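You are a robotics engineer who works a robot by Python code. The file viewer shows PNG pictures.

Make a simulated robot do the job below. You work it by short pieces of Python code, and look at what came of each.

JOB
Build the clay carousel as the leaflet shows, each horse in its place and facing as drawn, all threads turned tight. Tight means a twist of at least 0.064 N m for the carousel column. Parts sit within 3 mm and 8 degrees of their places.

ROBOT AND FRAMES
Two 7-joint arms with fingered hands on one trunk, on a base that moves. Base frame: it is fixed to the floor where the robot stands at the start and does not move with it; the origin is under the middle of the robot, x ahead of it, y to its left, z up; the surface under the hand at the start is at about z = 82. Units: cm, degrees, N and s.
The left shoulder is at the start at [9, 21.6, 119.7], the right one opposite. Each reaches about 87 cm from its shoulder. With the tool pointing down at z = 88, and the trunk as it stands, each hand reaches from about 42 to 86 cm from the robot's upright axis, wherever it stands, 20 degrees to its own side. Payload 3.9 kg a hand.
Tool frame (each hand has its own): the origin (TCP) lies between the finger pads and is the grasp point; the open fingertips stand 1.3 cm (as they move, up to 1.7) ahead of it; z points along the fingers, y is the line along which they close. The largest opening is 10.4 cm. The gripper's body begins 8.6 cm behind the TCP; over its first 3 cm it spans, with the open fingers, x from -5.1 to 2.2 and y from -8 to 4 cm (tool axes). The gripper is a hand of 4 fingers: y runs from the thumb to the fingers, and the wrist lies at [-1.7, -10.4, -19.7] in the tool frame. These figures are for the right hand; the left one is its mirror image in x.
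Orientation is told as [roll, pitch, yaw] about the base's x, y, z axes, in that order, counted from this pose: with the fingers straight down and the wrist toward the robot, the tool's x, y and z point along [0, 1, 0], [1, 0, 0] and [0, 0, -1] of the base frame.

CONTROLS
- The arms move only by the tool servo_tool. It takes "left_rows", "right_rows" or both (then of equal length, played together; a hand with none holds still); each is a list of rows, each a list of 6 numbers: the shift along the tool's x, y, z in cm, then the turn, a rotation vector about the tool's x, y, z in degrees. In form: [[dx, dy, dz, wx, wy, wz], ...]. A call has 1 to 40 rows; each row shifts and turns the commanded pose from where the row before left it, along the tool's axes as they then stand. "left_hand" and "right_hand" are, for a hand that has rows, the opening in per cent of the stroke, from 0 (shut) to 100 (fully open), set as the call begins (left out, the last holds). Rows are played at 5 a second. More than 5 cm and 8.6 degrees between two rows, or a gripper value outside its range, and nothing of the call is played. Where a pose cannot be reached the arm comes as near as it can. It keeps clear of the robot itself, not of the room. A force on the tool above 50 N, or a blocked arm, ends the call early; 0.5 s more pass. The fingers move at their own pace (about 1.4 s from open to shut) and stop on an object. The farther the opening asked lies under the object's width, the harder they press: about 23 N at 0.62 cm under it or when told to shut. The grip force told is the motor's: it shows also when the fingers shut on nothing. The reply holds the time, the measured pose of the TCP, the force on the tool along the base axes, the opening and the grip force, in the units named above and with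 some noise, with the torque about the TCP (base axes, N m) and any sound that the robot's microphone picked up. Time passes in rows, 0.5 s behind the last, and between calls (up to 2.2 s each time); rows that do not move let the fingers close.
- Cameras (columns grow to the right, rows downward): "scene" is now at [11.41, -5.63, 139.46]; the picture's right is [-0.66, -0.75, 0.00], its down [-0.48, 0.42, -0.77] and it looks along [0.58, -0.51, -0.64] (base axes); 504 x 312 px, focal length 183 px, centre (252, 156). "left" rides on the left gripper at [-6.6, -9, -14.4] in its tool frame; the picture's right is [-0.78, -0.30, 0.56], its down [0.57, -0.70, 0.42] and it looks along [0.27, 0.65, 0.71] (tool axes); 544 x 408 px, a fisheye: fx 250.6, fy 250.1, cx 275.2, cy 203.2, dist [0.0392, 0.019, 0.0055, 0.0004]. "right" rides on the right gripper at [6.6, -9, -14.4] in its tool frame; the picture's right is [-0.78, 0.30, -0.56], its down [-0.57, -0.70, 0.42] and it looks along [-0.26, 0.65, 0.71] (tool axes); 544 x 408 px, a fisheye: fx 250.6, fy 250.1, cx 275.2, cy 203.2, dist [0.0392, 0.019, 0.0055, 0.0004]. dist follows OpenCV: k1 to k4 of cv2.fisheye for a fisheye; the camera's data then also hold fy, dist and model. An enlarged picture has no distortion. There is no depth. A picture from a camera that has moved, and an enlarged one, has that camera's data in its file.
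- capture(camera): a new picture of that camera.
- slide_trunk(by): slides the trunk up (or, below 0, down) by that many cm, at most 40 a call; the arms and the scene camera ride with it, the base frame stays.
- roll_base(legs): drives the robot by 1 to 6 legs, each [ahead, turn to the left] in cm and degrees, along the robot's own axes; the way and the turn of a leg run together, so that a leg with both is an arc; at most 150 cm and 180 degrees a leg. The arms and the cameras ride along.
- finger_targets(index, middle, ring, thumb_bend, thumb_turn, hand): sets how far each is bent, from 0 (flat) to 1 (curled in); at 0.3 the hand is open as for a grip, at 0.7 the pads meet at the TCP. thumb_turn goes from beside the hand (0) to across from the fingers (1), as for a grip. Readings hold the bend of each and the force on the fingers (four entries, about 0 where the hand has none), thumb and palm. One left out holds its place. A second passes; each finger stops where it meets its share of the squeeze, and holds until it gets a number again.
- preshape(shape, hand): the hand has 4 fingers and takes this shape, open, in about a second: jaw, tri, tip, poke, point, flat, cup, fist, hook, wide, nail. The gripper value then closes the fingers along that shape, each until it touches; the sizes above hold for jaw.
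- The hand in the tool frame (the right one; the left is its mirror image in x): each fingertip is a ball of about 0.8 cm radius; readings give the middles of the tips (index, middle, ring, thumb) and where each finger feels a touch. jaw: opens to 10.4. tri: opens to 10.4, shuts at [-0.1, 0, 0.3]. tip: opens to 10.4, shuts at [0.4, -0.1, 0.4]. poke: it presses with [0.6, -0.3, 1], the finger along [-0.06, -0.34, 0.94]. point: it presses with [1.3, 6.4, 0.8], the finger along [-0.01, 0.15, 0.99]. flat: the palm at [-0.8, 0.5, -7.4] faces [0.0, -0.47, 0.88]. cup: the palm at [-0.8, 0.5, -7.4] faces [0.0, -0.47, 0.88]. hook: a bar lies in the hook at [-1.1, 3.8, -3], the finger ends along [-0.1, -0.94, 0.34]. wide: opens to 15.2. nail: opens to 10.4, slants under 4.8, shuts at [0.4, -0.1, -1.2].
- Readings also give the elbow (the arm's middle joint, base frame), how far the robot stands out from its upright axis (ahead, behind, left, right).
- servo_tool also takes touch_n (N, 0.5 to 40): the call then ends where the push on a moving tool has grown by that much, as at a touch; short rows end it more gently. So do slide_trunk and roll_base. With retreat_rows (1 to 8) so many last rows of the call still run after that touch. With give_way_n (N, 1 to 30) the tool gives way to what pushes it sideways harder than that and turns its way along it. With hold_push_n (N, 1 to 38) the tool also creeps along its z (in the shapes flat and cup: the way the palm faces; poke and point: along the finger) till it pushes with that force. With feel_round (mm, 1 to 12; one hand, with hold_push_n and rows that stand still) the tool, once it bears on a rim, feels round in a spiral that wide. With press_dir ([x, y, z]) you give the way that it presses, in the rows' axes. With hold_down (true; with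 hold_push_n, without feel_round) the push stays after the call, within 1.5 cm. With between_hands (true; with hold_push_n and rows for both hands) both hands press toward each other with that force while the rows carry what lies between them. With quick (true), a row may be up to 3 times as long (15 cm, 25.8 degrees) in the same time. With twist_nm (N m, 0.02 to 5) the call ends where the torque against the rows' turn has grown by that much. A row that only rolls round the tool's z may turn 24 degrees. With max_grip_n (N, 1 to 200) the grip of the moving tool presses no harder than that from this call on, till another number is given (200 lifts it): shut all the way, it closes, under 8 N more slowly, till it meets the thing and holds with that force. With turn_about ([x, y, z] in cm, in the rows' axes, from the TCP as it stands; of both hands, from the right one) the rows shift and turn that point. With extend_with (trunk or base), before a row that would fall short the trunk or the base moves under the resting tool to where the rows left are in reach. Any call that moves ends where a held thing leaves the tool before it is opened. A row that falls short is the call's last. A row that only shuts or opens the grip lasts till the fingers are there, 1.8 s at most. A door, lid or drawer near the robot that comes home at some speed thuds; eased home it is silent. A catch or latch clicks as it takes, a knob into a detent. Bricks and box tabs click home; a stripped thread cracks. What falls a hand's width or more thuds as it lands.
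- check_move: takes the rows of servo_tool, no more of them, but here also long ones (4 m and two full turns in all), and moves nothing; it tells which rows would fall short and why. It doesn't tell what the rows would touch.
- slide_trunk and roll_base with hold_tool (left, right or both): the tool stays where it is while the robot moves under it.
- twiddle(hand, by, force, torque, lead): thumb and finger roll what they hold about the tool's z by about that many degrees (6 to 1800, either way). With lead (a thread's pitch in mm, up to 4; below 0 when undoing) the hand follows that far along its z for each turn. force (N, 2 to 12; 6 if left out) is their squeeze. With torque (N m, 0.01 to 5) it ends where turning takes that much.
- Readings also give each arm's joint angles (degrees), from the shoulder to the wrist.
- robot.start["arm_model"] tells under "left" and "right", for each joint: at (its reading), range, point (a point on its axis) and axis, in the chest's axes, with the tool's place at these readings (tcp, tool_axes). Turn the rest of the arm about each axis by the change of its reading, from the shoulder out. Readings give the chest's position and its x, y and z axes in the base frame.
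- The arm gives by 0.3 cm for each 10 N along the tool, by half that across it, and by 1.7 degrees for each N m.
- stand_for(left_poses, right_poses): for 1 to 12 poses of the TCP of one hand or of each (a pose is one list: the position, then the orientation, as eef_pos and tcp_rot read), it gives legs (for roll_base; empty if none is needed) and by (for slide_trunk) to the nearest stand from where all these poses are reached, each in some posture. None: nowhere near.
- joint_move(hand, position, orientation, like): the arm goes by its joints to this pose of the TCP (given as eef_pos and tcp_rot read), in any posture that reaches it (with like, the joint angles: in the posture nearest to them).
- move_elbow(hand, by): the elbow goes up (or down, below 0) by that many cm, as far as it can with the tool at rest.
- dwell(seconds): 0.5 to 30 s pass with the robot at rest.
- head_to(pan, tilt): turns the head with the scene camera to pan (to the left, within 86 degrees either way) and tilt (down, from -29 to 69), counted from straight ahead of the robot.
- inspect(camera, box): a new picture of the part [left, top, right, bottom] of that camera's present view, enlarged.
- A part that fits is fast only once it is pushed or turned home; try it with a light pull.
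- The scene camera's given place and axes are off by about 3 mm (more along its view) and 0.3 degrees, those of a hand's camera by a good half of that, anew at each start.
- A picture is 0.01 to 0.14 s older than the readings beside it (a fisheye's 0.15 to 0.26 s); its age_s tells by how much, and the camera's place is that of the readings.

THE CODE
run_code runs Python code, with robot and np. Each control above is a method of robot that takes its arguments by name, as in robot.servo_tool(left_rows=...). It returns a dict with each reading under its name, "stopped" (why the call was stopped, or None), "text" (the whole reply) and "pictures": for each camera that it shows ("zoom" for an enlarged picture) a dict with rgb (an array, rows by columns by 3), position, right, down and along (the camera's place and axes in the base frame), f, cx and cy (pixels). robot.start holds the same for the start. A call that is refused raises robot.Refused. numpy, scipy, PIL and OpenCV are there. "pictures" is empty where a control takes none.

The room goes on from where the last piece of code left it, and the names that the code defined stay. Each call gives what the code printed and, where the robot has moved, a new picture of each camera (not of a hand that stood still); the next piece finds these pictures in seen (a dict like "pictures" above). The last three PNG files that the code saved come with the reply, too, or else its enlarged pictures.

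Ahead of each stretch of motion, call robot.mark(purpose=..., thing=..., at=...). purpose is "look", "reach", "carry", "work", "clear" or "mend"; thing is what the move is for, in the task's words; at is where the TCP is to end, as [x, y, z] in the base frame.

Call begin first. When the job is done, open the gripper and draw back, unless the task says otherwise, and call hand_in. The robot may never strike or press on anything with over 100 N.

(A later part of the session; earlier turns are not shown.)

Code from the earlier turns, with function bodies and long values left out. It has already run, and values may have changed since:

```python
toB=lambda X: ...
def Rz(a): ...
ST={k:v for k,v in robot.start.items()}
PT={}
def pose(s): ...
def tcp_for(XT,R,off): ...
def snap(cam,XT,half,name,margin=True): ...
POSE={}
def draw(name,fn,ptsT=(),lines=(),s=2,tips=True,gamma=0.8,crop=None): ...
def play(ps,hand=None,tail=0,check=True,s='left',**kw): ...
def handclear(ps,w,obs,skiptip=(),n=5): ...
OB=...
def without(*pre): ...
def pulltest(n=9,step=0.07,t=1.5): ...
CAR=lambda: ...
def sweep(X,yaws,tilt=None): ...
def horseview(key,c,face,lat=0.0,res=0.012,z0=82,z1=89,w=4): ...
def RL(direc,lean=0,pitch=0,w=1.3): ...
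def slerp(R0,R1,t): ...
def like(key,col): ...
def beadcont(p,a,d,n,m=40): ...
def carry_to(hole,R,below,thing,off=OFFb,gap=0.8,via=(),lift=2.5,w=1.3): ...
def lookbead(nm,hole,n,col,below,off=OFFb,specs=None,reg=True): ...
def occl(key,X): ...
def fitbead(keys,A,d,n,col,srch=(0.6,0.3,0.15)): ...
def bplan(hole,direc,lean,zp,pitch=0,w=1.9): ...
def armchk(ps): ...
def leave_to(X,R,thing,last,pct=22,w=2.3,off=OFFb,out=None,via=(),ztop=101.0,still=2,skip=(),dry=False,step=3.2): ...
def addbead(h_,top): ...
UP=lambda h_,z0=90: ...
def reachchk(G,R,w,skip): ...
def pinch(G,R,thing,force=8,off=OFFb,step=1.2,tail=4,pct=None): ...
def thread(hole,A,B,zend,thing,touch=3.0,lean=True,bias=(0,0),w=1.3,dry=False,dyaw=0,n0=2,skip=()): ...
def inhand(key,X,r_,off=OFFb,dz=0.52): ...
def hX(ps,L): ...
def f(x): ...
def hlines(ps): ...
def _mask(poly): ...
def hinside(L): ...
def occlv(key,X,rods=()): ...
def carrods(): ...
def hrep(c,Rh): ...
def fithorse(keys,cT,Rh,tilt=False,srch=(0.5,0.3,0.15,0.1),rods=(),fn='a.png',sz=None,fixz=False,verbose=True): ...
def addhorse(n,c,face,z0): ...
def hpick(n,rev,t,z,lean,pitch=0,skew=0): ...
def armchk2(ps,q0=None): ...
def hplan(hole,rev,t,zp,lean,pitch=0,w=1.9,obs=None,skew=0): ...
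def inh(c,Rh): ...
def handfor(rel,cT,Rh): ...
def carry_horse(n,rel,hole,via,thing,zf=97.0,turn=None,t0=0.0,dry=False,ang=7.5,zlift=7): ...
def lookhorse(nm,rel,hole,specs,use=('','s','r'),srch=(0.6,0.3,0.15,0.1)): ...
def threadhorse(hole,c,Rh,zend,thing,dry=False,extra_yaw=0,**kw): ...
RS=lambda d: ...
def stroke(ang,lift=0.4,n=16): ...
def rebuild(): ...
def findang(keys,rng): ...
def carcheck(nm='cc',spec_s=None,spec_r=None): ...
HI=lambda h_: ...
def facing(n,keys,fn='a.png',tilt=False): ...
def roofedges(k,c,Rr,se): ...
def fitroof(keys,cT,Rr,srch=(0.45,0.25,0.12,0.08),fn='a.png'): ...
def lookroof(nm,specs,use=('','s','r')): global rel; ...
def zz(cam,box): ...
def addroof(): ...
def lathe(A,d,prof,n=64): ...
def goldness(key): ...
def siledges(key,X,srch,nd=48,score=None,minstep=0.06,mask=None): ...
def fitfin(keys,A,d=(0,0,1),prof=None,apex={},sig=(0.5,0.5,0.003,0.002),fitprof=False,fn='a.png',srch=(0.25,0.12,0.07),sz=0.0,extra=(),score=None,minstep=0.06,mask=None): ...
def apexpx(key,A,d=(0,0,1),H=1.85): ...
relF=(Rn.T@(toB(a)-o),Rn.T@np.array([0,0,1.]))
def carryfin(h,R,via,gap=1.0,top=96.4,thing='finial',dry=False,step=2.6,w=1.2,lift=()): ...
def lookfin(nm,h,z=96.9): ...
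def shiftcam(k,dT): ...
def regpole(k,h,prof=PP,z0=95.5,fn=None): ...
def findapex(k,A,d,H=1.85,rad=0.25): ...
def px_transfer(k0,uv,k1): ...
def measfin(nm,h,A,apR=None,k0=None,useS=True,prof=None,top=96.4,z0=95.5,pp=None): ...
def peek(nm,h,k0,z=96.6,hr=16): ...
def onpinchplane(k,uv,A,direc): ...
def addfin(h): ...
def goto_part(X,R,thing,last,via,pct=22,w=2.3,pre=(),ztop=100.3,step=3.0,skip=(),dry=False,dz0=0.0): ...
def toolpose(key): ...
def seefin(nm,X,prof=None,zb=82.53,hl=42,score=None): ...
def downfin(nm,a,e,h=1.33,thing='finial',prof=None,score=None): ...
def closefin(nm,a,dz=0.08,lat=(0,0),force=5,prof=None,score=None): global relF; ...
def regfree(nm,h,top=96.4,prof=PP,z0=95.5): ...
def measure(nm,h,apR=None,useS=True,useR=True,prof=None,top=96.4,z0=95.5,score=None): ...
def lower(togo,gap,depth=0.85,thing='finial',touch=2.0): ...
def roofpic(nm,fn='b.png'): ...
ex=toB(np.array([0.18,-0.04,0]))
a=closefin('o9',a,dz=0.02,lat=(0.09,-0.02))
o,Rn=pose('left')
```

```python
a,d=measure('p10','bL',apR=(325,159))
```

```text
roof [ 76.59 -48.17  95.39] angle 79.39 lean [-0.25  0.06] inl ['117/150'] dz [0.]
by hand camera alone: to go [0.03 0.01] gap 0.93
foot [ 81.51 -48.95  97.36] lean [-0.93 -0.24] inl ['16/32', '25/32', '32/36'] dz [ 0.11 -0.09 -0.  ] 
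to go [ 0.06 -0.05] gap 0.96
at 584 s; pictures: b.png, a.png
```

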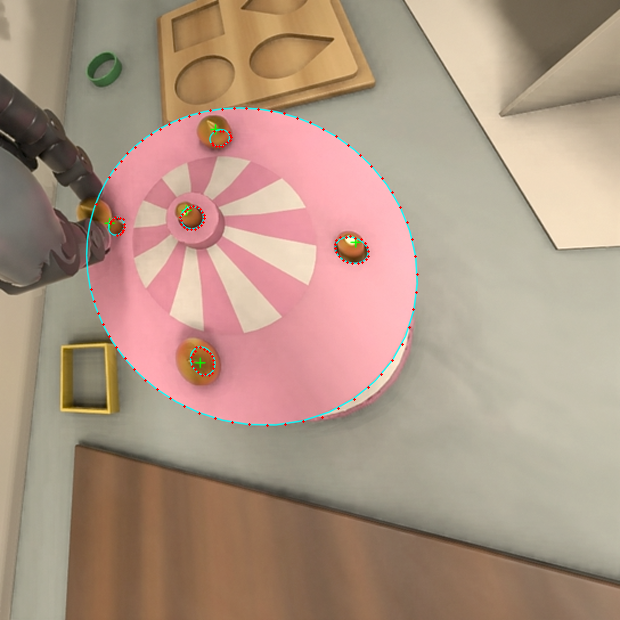

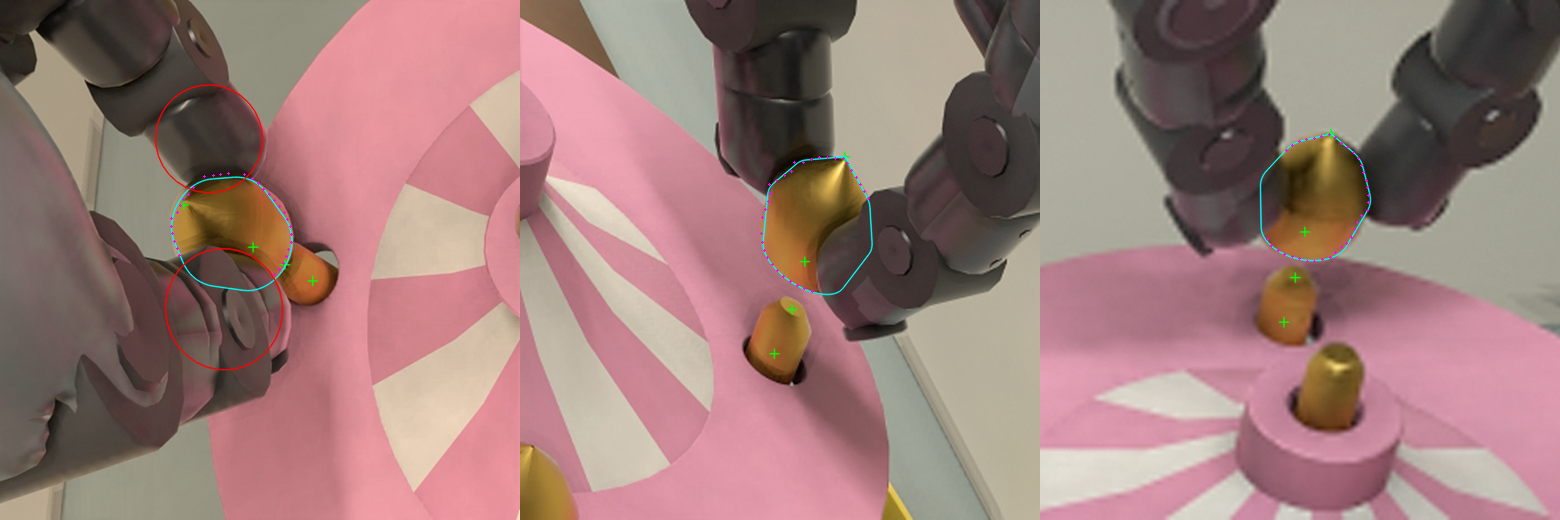

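```python
r=lower([0.05,-0.03],0.95,0.85)
peek('p11','bL','p10')
```

```text
left t=586.3 T [ 81.99 -49.07  97.46] rpyT [ -0.5   -1.97 -64.94] w 0.92 gf 4.9 F [0.7, -0.6, 0.3] M [0.0, -0.03, 0.0] stop: stopped in row 9 (left hand): the force on the tool changed by as much as was asked; the commanded pose now lies on the row's line, as far along as the tool got
["stopped in row 9 (left hand): the force on the tool changed by as much as was asked; the commanded pose now lies on the row's line, as far along as the tool got"]
sank 1.40 of 1.80 [[-0.76, 1.1, 0.43], [1.08, -0.32, -5.68], [3.04, -0.47, -6.16], [-0.12, -1.44, 0.27]] [6.3, 0.1, 0.0, 0.0, 5.1, 0.0] [[-0.69, 0.74, 0.41], None, None, [-0.12, -0.86, 0.25]]
at 586 s; pictures: scene, left, b.png
```

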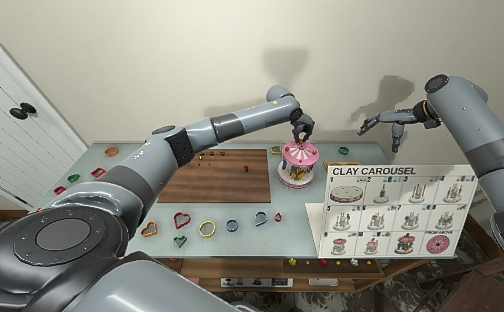

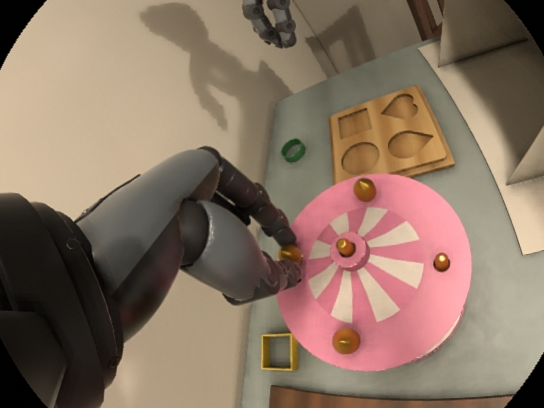

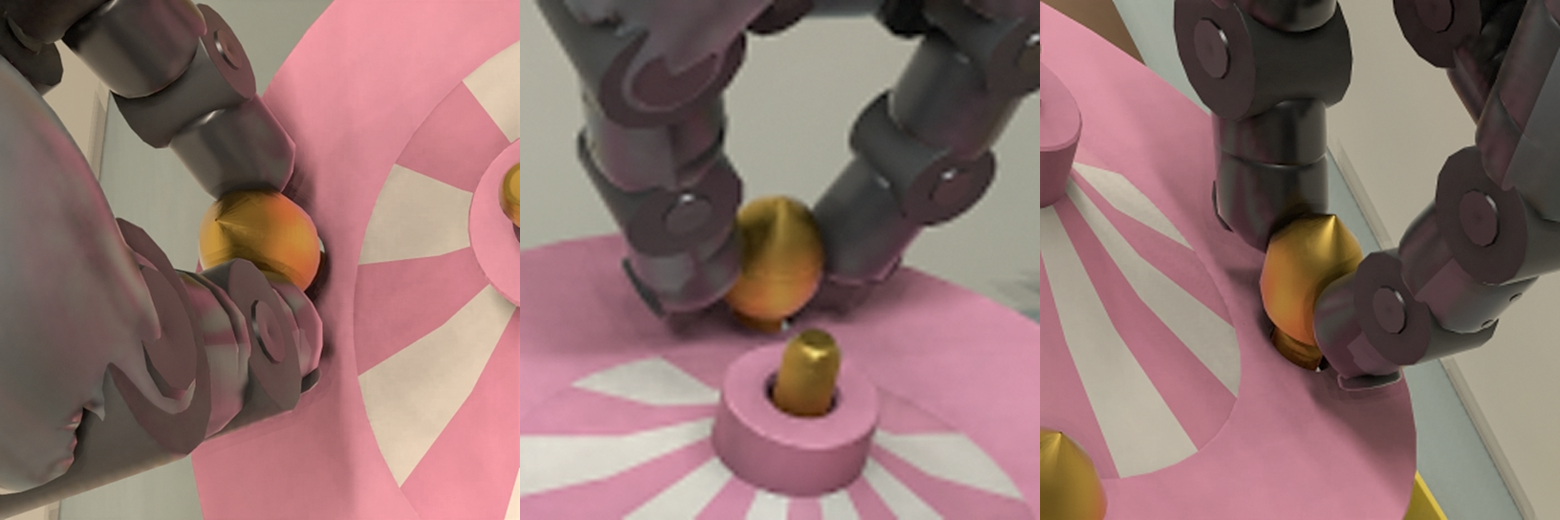

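```python
o,Rn=pose('left'); ex=toB(np.array([0.0,-0.06,0])); ST['left_touch']=None
r=play([(o+ex-[0,0,z],Rn) for z in (0.1,0.24,0.38,0.5)],touch_n=3,check=False); print(o[2]-pose('left')[0][2],ST['left_finger forces'])
peek('p12','bL','p10')
```

```text
left t=587.6 T [ 82.18 -48.95  96.91] rpyT [ -0.42  -1.95 -64.84] w 0.93 gf 4.9 F [-1.1, 0.2, 0.4] M [0.05, -0.02, 0.02] stop: None
0.5545013266683583 [6.2, 0.1, 0.0, 0.0, 5.7, 0.0]
at 588 s; pictures: scene, left, b.png
```

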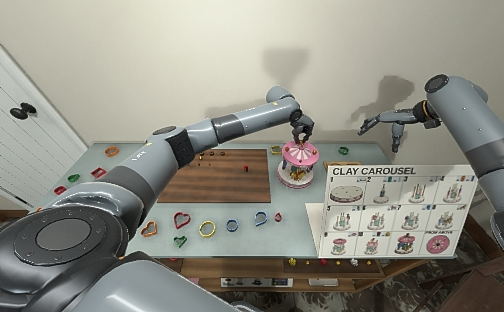

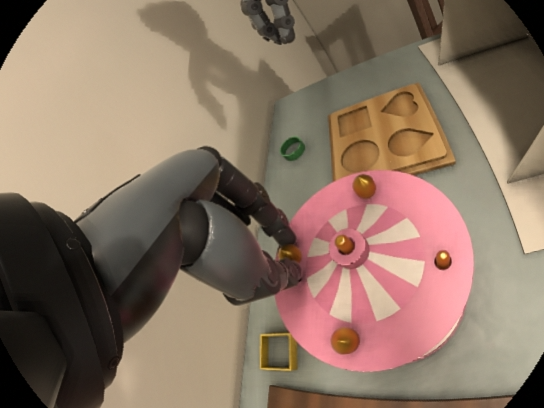

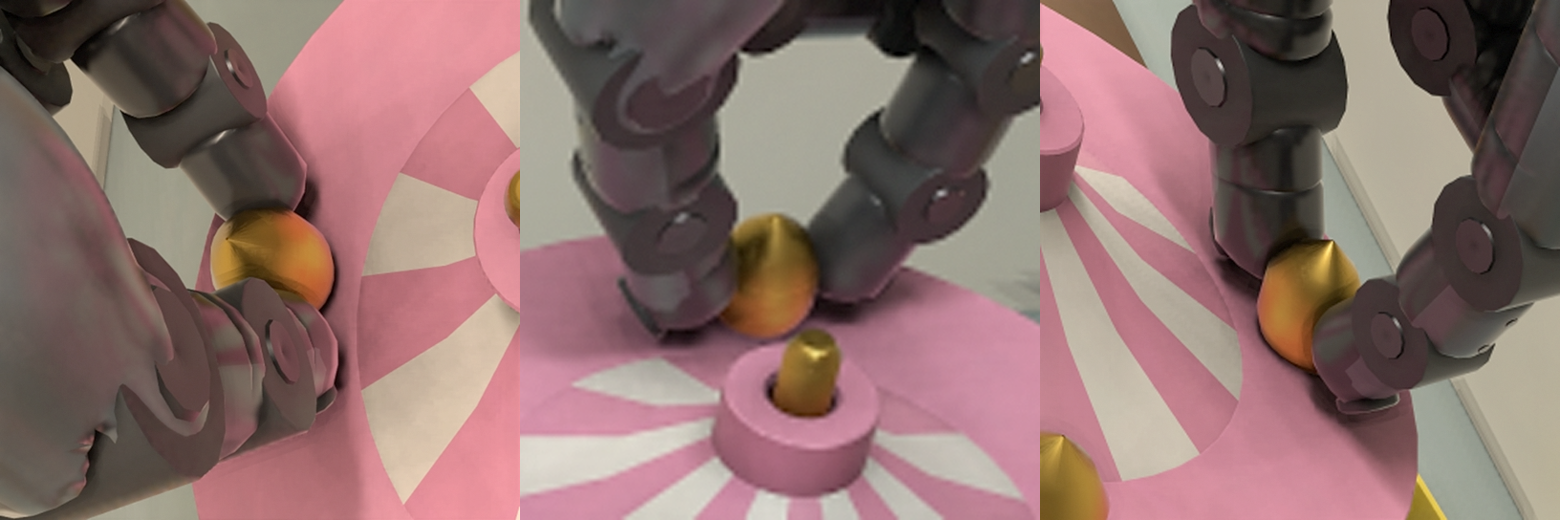

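```python
addfin('bL')
R1_=RL(-76,0,0,1.6); F1=np.array([84.88,-5.28,84.4]); OB['f1']=(84.88,-5.28,82,84.45,0.8)
reachchk(np.r_[F1[:2],83.9],R1_,2.3,['f1','board'])
r=goto_part(np.r_[F1[:2],85.7],R1_,'finial','finial',via=[(82.6,-37,99.3)],pre=(0.02,0.1,0.25),ztop=100.3,skip=('FbL',))
a,e=seefin('p13',F1)
c,Rr=roofpic('p13')
```

```text
at grasp {'st3': (1.28, 'inde'), 'st2': (1.39, 'indeT'), 'peg2': (2.61, 'thumT'), 'peg1': (2.62, 'thum')}
23 {'f1': (0.84, 'thumT'), 'PbL': (1.38, 'thumT'), 'FbL': (1.4, 'inde'), 'roof': (1.69, 'thumT'), 'cone1': (1.85, 'thumT')}
ikerr 0.01 {'fore': 12.7, 'wr': 14.2, 'hand': 20.2, 'cam': 14.0, 'fing': 22.0, 'parts': 11.9, 'wall': 12.7, 'elbowdeg': 73.6} q [ 22.  72. -29.  74. 108. -52. -53.]
left t=593.4 T [85.1  -5.26 86.13] rpyT [ -0.66  -2.01 -61.87] w 2.05 gf 0.1 F [0.7, -0.1, 0.6] M [0.05, 0.02, -0.02] stop: None
foot [84.75 -5.01 82.53] lean [0.02 0.01] inl ['27/32'] dz [0.] 
pinch [84.71 -5.35 85.83] foot - pinch [ 0.04  0.34 -3.3 ]
roof [ 76.48 -48.12  95.52] angle 79.54 lean [-0.01 -0.29] inl ['119/141', '119/136'] dz [ 0.05 -0.37]
at 593 s; pictures: scene, left, a.png, b.png
```

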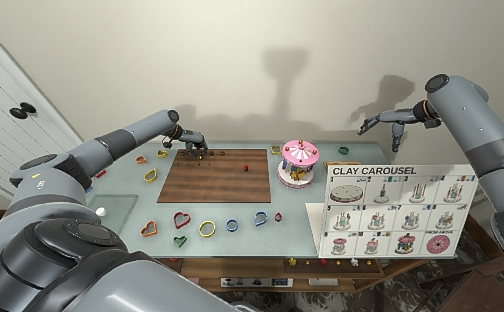

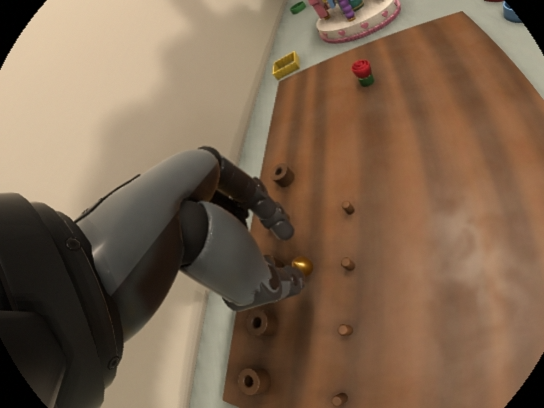

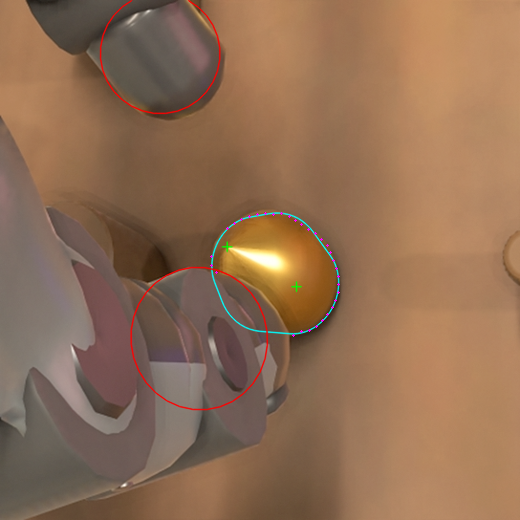

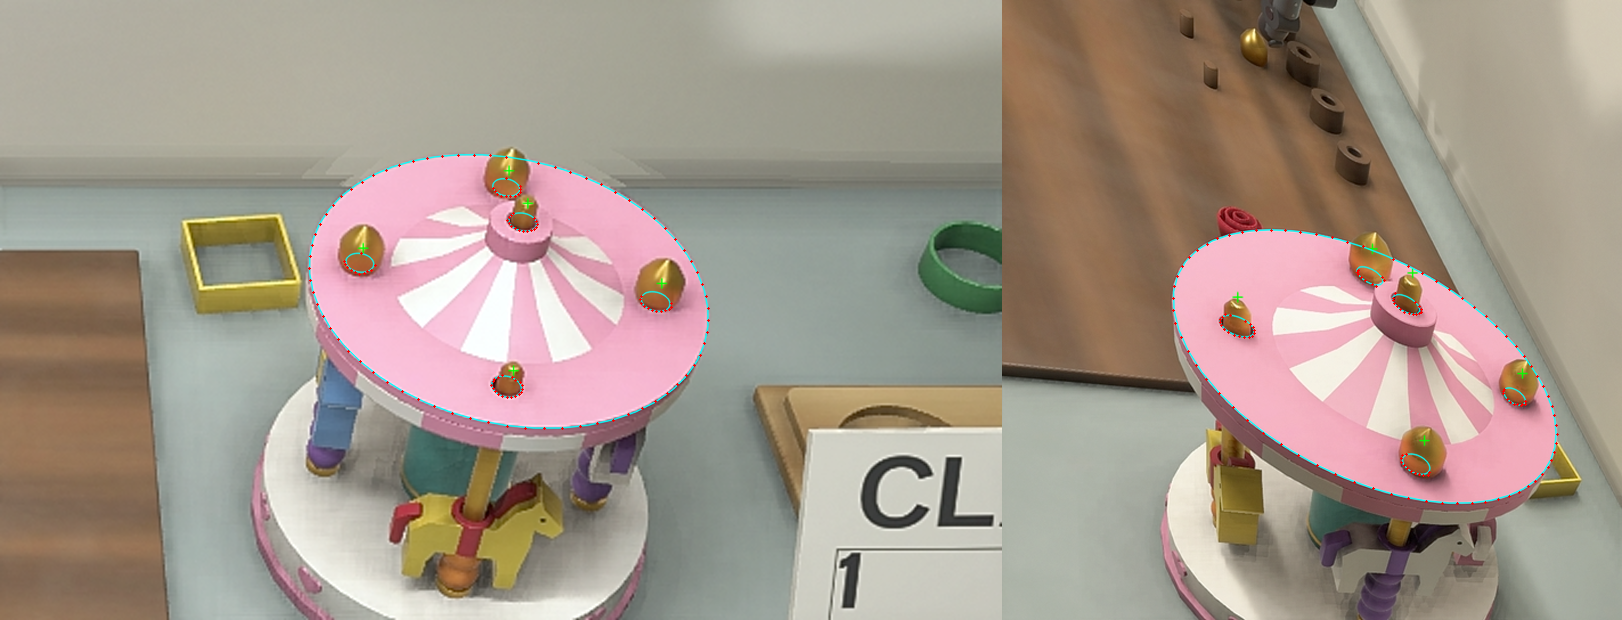

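```python
e2=np.array([0.2,0.25,-3.33])
a,e=downfin('p14',a+[0.25,-0.2,0],e2)
print(px_transfer('n3',np.array([219,221])*544/520,'p14')*520/544)
```

```text
left t=595.5 T [85.21 -4.89 84.26] rpyT [ -0.63  -1.98 -61.9 ] w 2.05 gf 0.0 F [0.0, -0.2, 0.1] M [0.0, -0.02, -0.02] stop: None
[[-0.8, 1.85, 0.46], [1.11, -0.25, -4.59], [3.0, -0.61, -5.33], [-0.08, -1.99, 0.31]]
foot [84.94 -5.26 82.53] lean [0.02 0.01] inl ['31/43'] dz [0.] 
pinch [84.83 -4.98 83.96] foot - pinch [ 0.11 -0.28 -1.43]
in tool [-0.41  0.19  0.54]
[233.29 240.6 ]
at 596 s; pictures: scene, left, a.png
```

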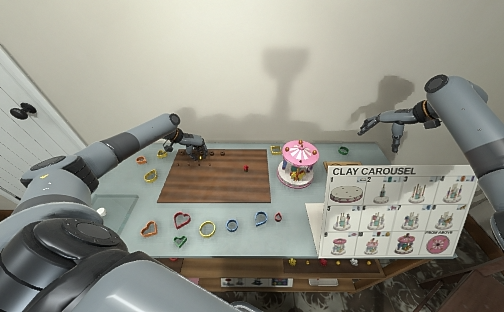

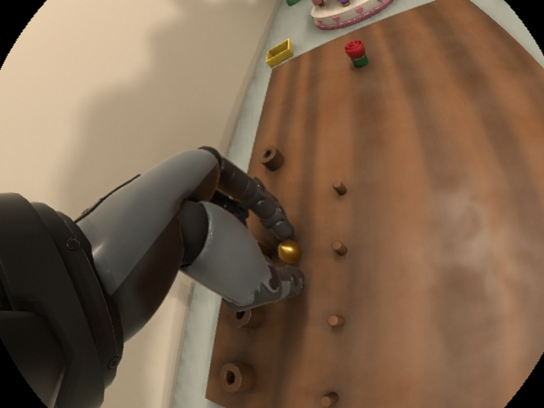

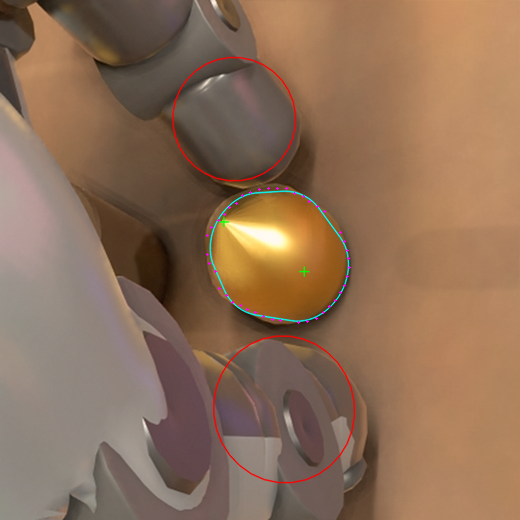

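```python
a=closefin('p15',a,dz=0.08,lat=(0.11,-0.22))
```

```text
left t=596.8 T [85.33 -5.23 84.12] rpyT [ -0.67  -1.91 -61.81] w 1.05 gf 4.6 F [-0.7, 0.6, 1.0] M [0.02, 0.04, 0.04] stop: None
[[-0.82, 1.04, 0.42], [1.14, -0.3, -5.18], [3.02, -0.7, -5.92], [0.02, -1.59, 0.15]] [5.3, 0.0, 0.0, 0.1, 6.6, 0.1] [[-0.61, 0.41, 0.43], None, None, [-0.03, -1.19, 0.45]]
foot [84.78 -5.21 82.53] lean [-0.   -0.02] inl ['26/32'] dz [0.] 
pinch [84.95 -5.32 83.82] foot - pinch [-0.17  0.11 -1.29]
in tool [-0.48 -0.29  0.39]
at 597 s; pictures: scene, left, a.png, b.png
```

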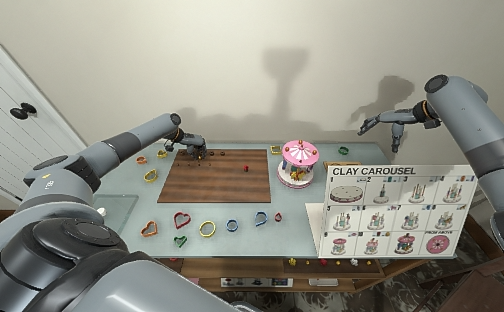

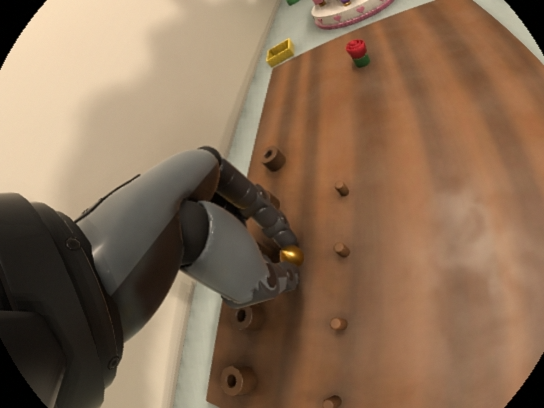

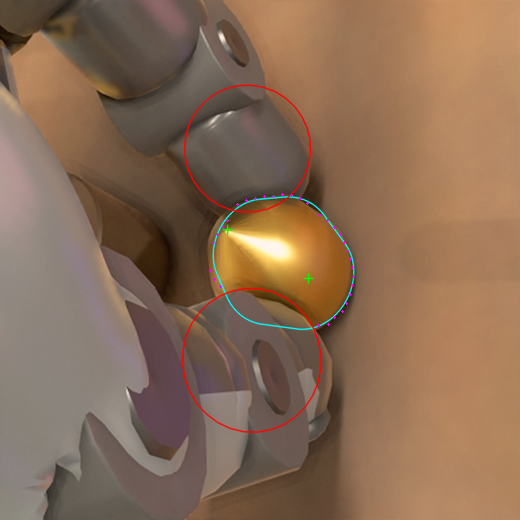

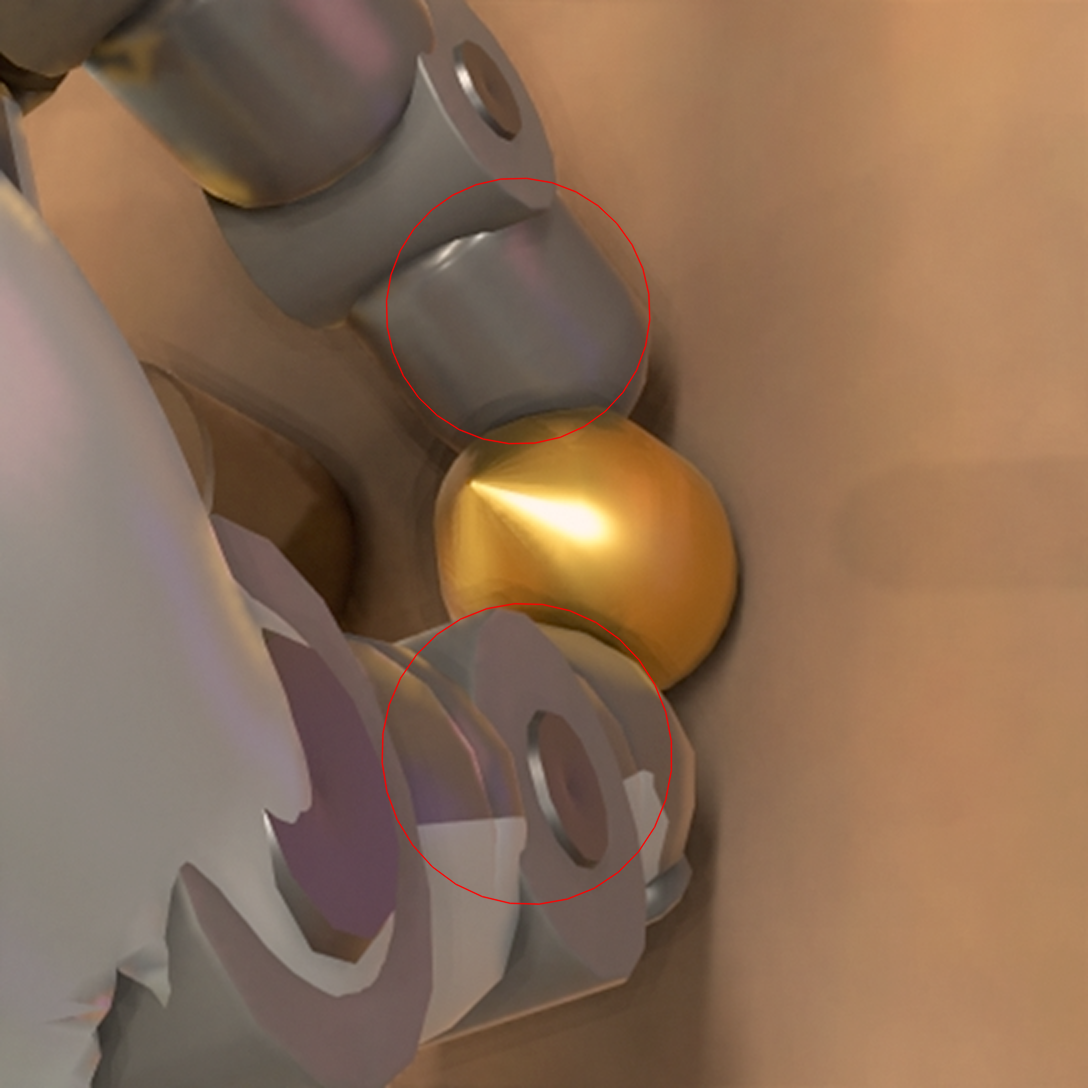

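```python
APK,APX='p15',np.array([473,484])/2; OB.pop('f1',None)
a2,_,_=fitfin(['p15'],a-[0,0,0.08],apex={'p15':APX},fn=None,srch=(0.15,0.1,0.06)); o,Rn=POSE['p15']; relF=(Rn.T@(toB(a2)-o),relF[1]); print(relF[0])
o,Rn=pose('left'); Rp=Rz(7)@Rn
p_=tcp_for(np.r_[PT['bR'][:2],95.55],Rp,relF[0]); print(handclear([(p_,Rp)],1.2,without('PbR','roof'),n=3))
r=carryfin('bR',Rp,[(84.2,-7,90.5),(73.2,-35,98.8),(71.5,-42.5,99.1)],lift=(0.25,0.7,1.4),step=3.0,gap=0.9)
lookfin('p16','bR')
regpole('p16r','bR',fn='c.png'); regpole('p16s','bR',fn=None)
```

```text
foot [84.83 -5.23 82.45] lean [0.02 0.01] inl ['21/31'] dz [0.] 
[-0.43 -0.29  1.67]
{'pin': (0.52, 'ring'), 'cone0': (0.66, 'indeT'), 'cone1': (0.72, 'indeT')}
23 load [(0.6, 'PbR'), (1.5, 'roof'), (1.7, 'cone0'), (1.7, 'cone1')] hand {'PbR': (1.52, 'thumT'), 'cone2': (2.15, 'indeT'), 'cone3': (2.17, 'indeT'), 'cone1': (2.19, 'indeT')}
ikerr 0.01 {'fore': 6.6, 'wr': 8.1, 'hand': 10.4, 'cam': 5.2, 'fing': 12.1, 'parts': 13.5, 'wall': 12.5, 'elbowdeg': 70.4} q [ 51.  48. -53. 107.  49. -63.  35.]
left t=601.9 T [ 72.01 -47.14  98.74] rpyT [ -0.81  -2.06 -54.74] w 0.75 gf 4.8 F [-0.7, -0.4, -0.8] M [0.02, 0.04, 0.01] stop: None
[[-0.78, 0.96, 0.53], [1.06, -0.29, -5.48], [2.96, -0.5, -6.38], [0.15, -1.62, 0.32]] [5.1, 0.0, 0.0, 0.0, 5.2, 0.1] [[-0.63, 0.43, 0.4], None, None, [-0.14, -0.94, 0.28]]
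foot by arm [ 71.5  -47.21  97.07]
foot [ 71.28 -47.55  95.5 ] lean [-0.03  0.01] inl ['21/25'] dz [0.] 
foot [ 71.48 -47.29  95.5 ] lean [ 0.   -0.01] inl ['27/34'] dz [-0.]
at 602 s; pictures: scene, left, a.png, b.png, c.png
```

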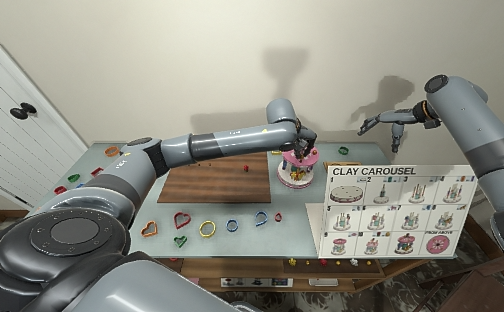

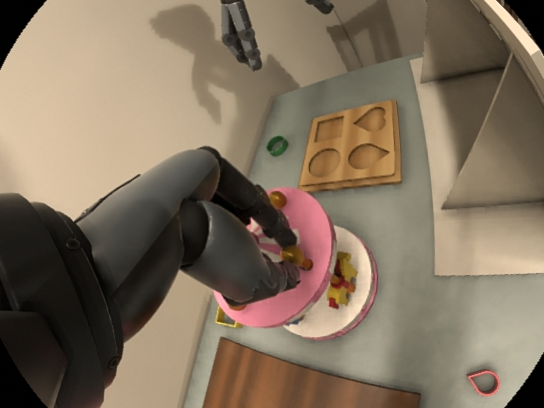

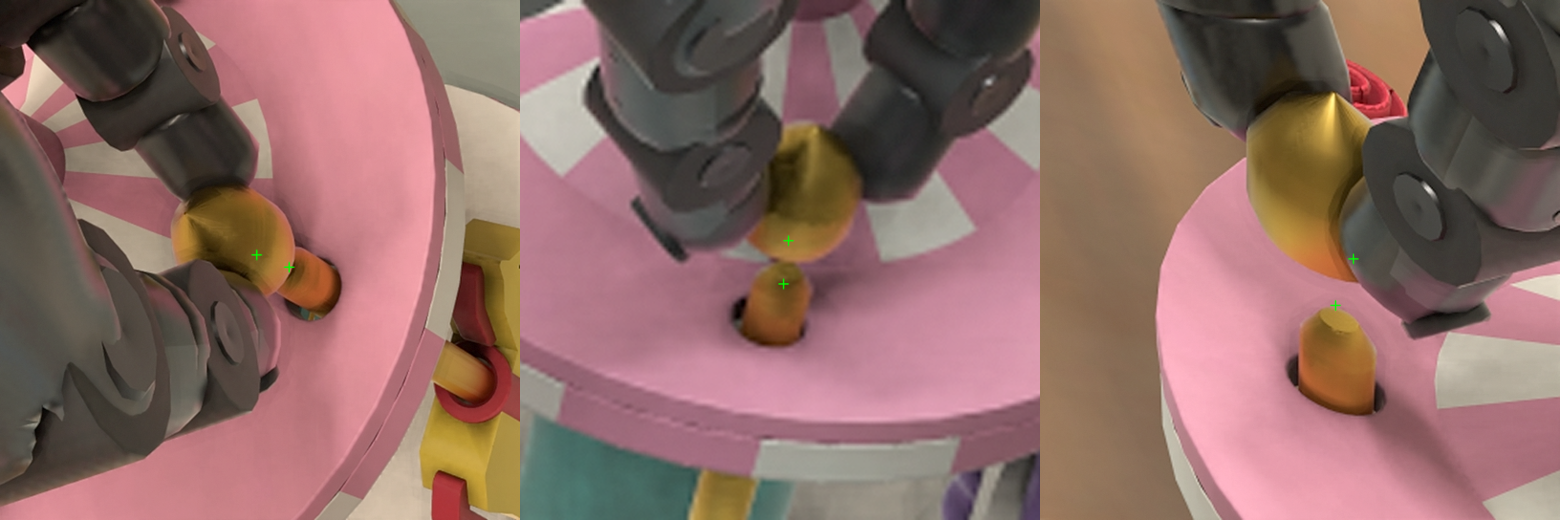

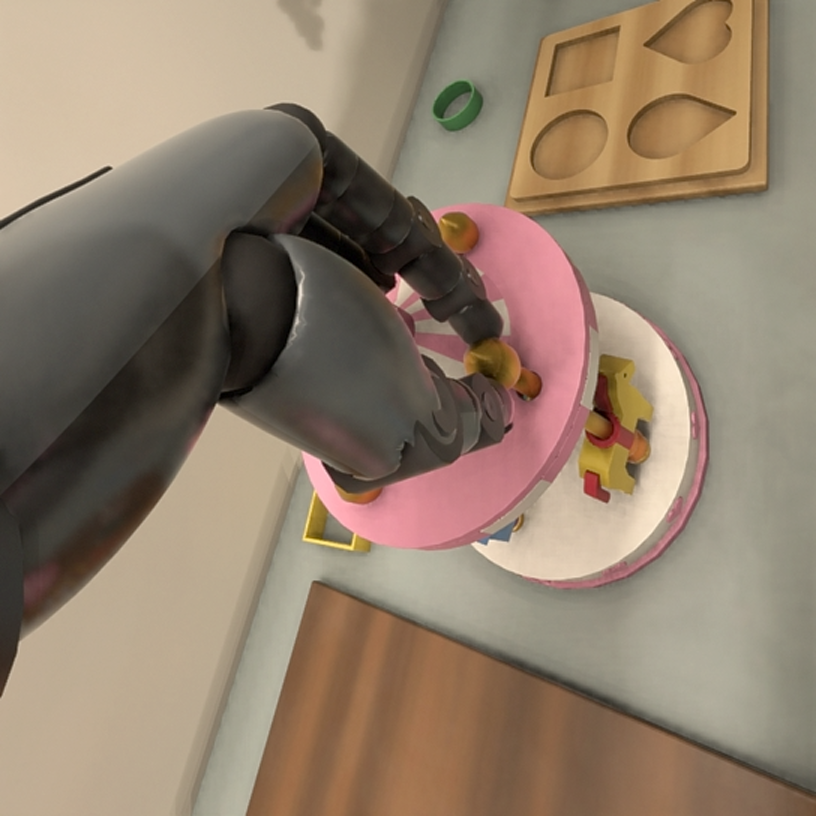

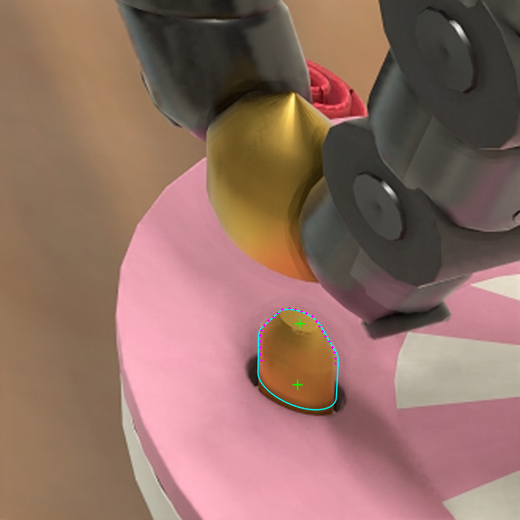

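```python
a,d=measure('p16','bR',apR=(293,93))
```

```text
roof [ 76.67 -48.16  95.14] angle 79.54 lean [ 0.37 -0.1 ] inl ['66/73'] dz [-0.]
by hand camera alone: to go [ 0.04 -0.07] gap 1.08
foot [ 71.25 -47.1   97.49] lean [-1.05 -0.26] inl ['27/31', '24/28', '23/29'] dz [ 0.15 -0.08 -0.01] 
to go [ 0.08 -0.14] gap 1.09
at 602 s; pictures: b.png, a.png
```

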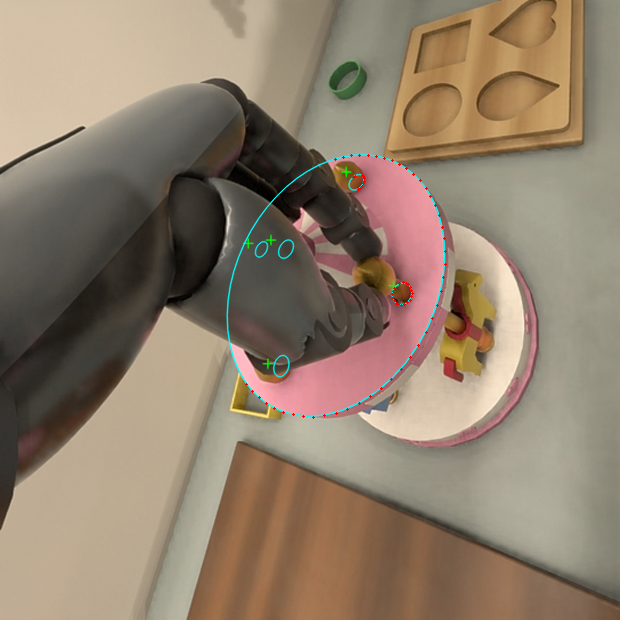

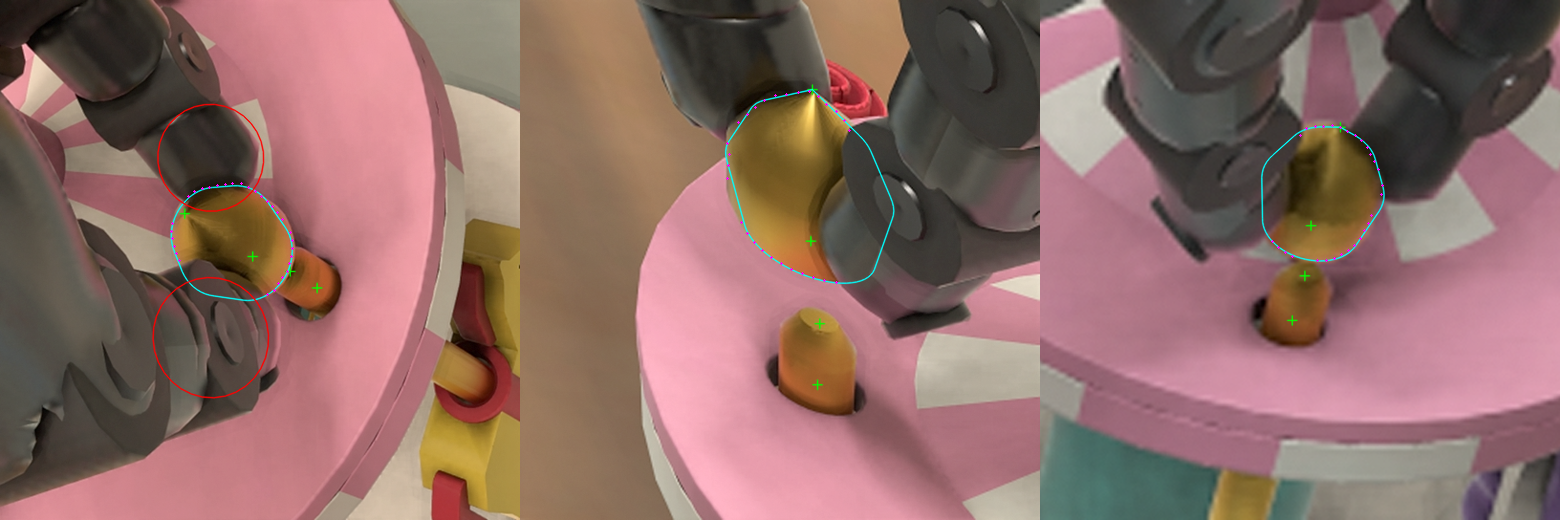

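```python
r=lower([0.07,-0.13],1.05,0.85,touch=2.8)
peek('p17','bR','p16')
```

```text
left t=604.1 T [ 71.92 -47.24  97.1 ] rpyT [ -0.72  -2.1  -54.75] w 0.75 gf 5.4 F [0.3, 0.1, -0.2] M [0.01, -0.02, 0.01] stop: None
sank 1.64 of 1.90 [[-0.78, 0.96, 0.53], [1.06, -0.29, -5.48], [2.96, -0.5, -6.38], [0.15, -1.62, 0.32]] [5.2, 0.1, 0.1, 0.0, 5.1, 0.0] [[-0.58, 0.43, 0.36], None, None, [-0.03, -0.9, 0.33]]
at 604 s; pictures: scene, left, b.png
```

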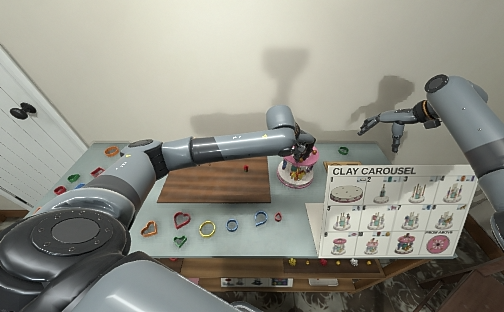

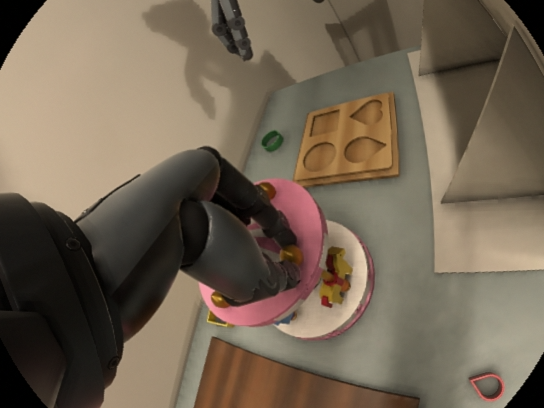

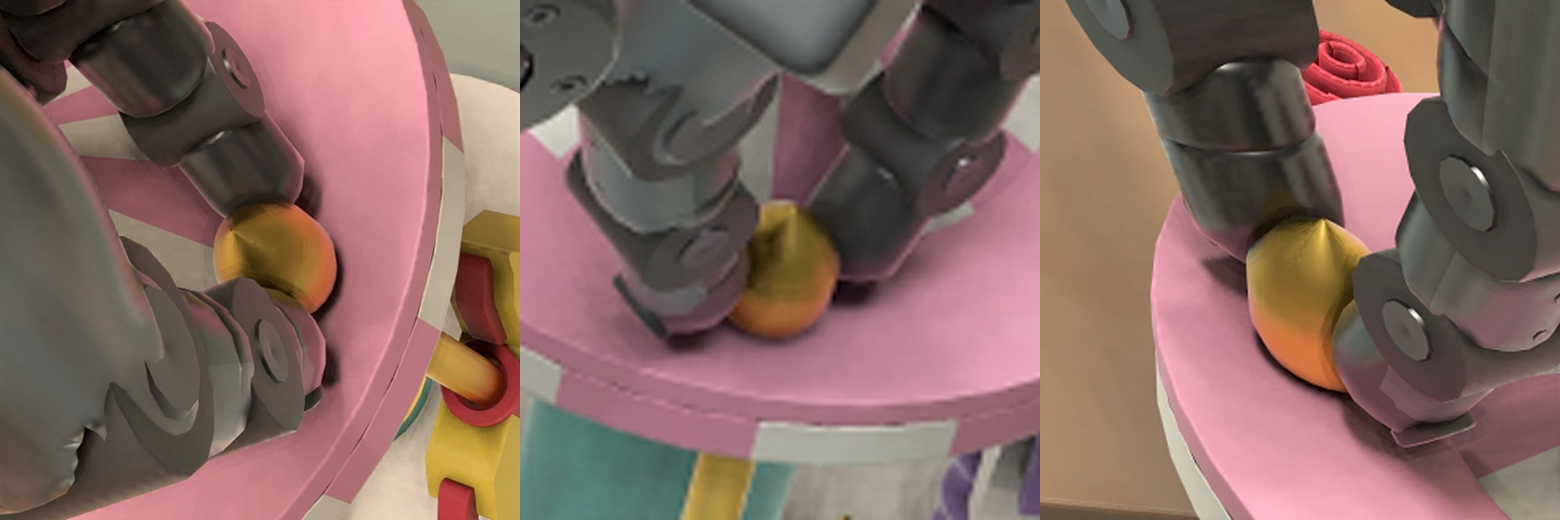

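```python
addfin('bR')
Rr_=RL(-62,0,0,2.0); ROSE=np.array([77.9,-26.7,85.3])
reachchk(np.r_[ROSE[:2],84.4],Rr_,3.1,['rose','board'])
r=goto_part(np.r_[ROSE[:2],87.0],Rr_,'rose','finial',via=[(73.3,-37,99.3)],pre=(0.0,0.1,0.3),ztop=100.3,skip=('FbR',),pct=30,w=3.1)
snap('left',[77.9,-26.7,84.2],42,'r1'); POSE['r1']=toolpose('r1'); draw('r1','a.png',[np.r_[ROSE[:2],82.53],ROSE],s=2)
snap('scene',[77.9,-26.7,84.0],12,'r1s'); draw('r1s','c.png',[np.r_[ROSE[:2],82.53],ROSE],s=2)
c,Rr=roofpic('r1x')
```

```text
at grasp {'base': (10.0, 'inde'), 'roof': (10.83, 'inde'), 'st4': (10.93, 'ring'), 'bh2': (11.64, 'inde')}
16 {'rose': (1.13, 'thumT'), 'cone3': (1.68, 'indeT'), 'cone2': (1.69, 'indeT'), 'PbR': (1.7, 'thumT'), 'cone4': (1.74, 'indeT')}
ikerr 0.01 {'fore': 5.8, 'wr': 7.3, 'hand': 10.4, 'cam': 4.7, 'fing': 12.4, 'parts': 14.7, 'wall': 21.9, 'elbowdeg': 99.0} q [ 27.  68. -46. 106.  55. -40.  20.]
left t=608.7 T [ 78.25 -26.36  87.34] rpyT [ -0.55  -1.8  -49.45] w 3.22 gf 0.1 F [0.6, 0.5, 0.4] M [0.02, 0.0, 0.01] stop: None
roof [ 76.5  -48.12  95.51] angle 82.51 lean [-0.01 -0.22] inl ['114/130', '126/145'] dz [ 0.04 -0.34]
at 609 s; pictures: scene, left, a.png, c.png, b.png
```

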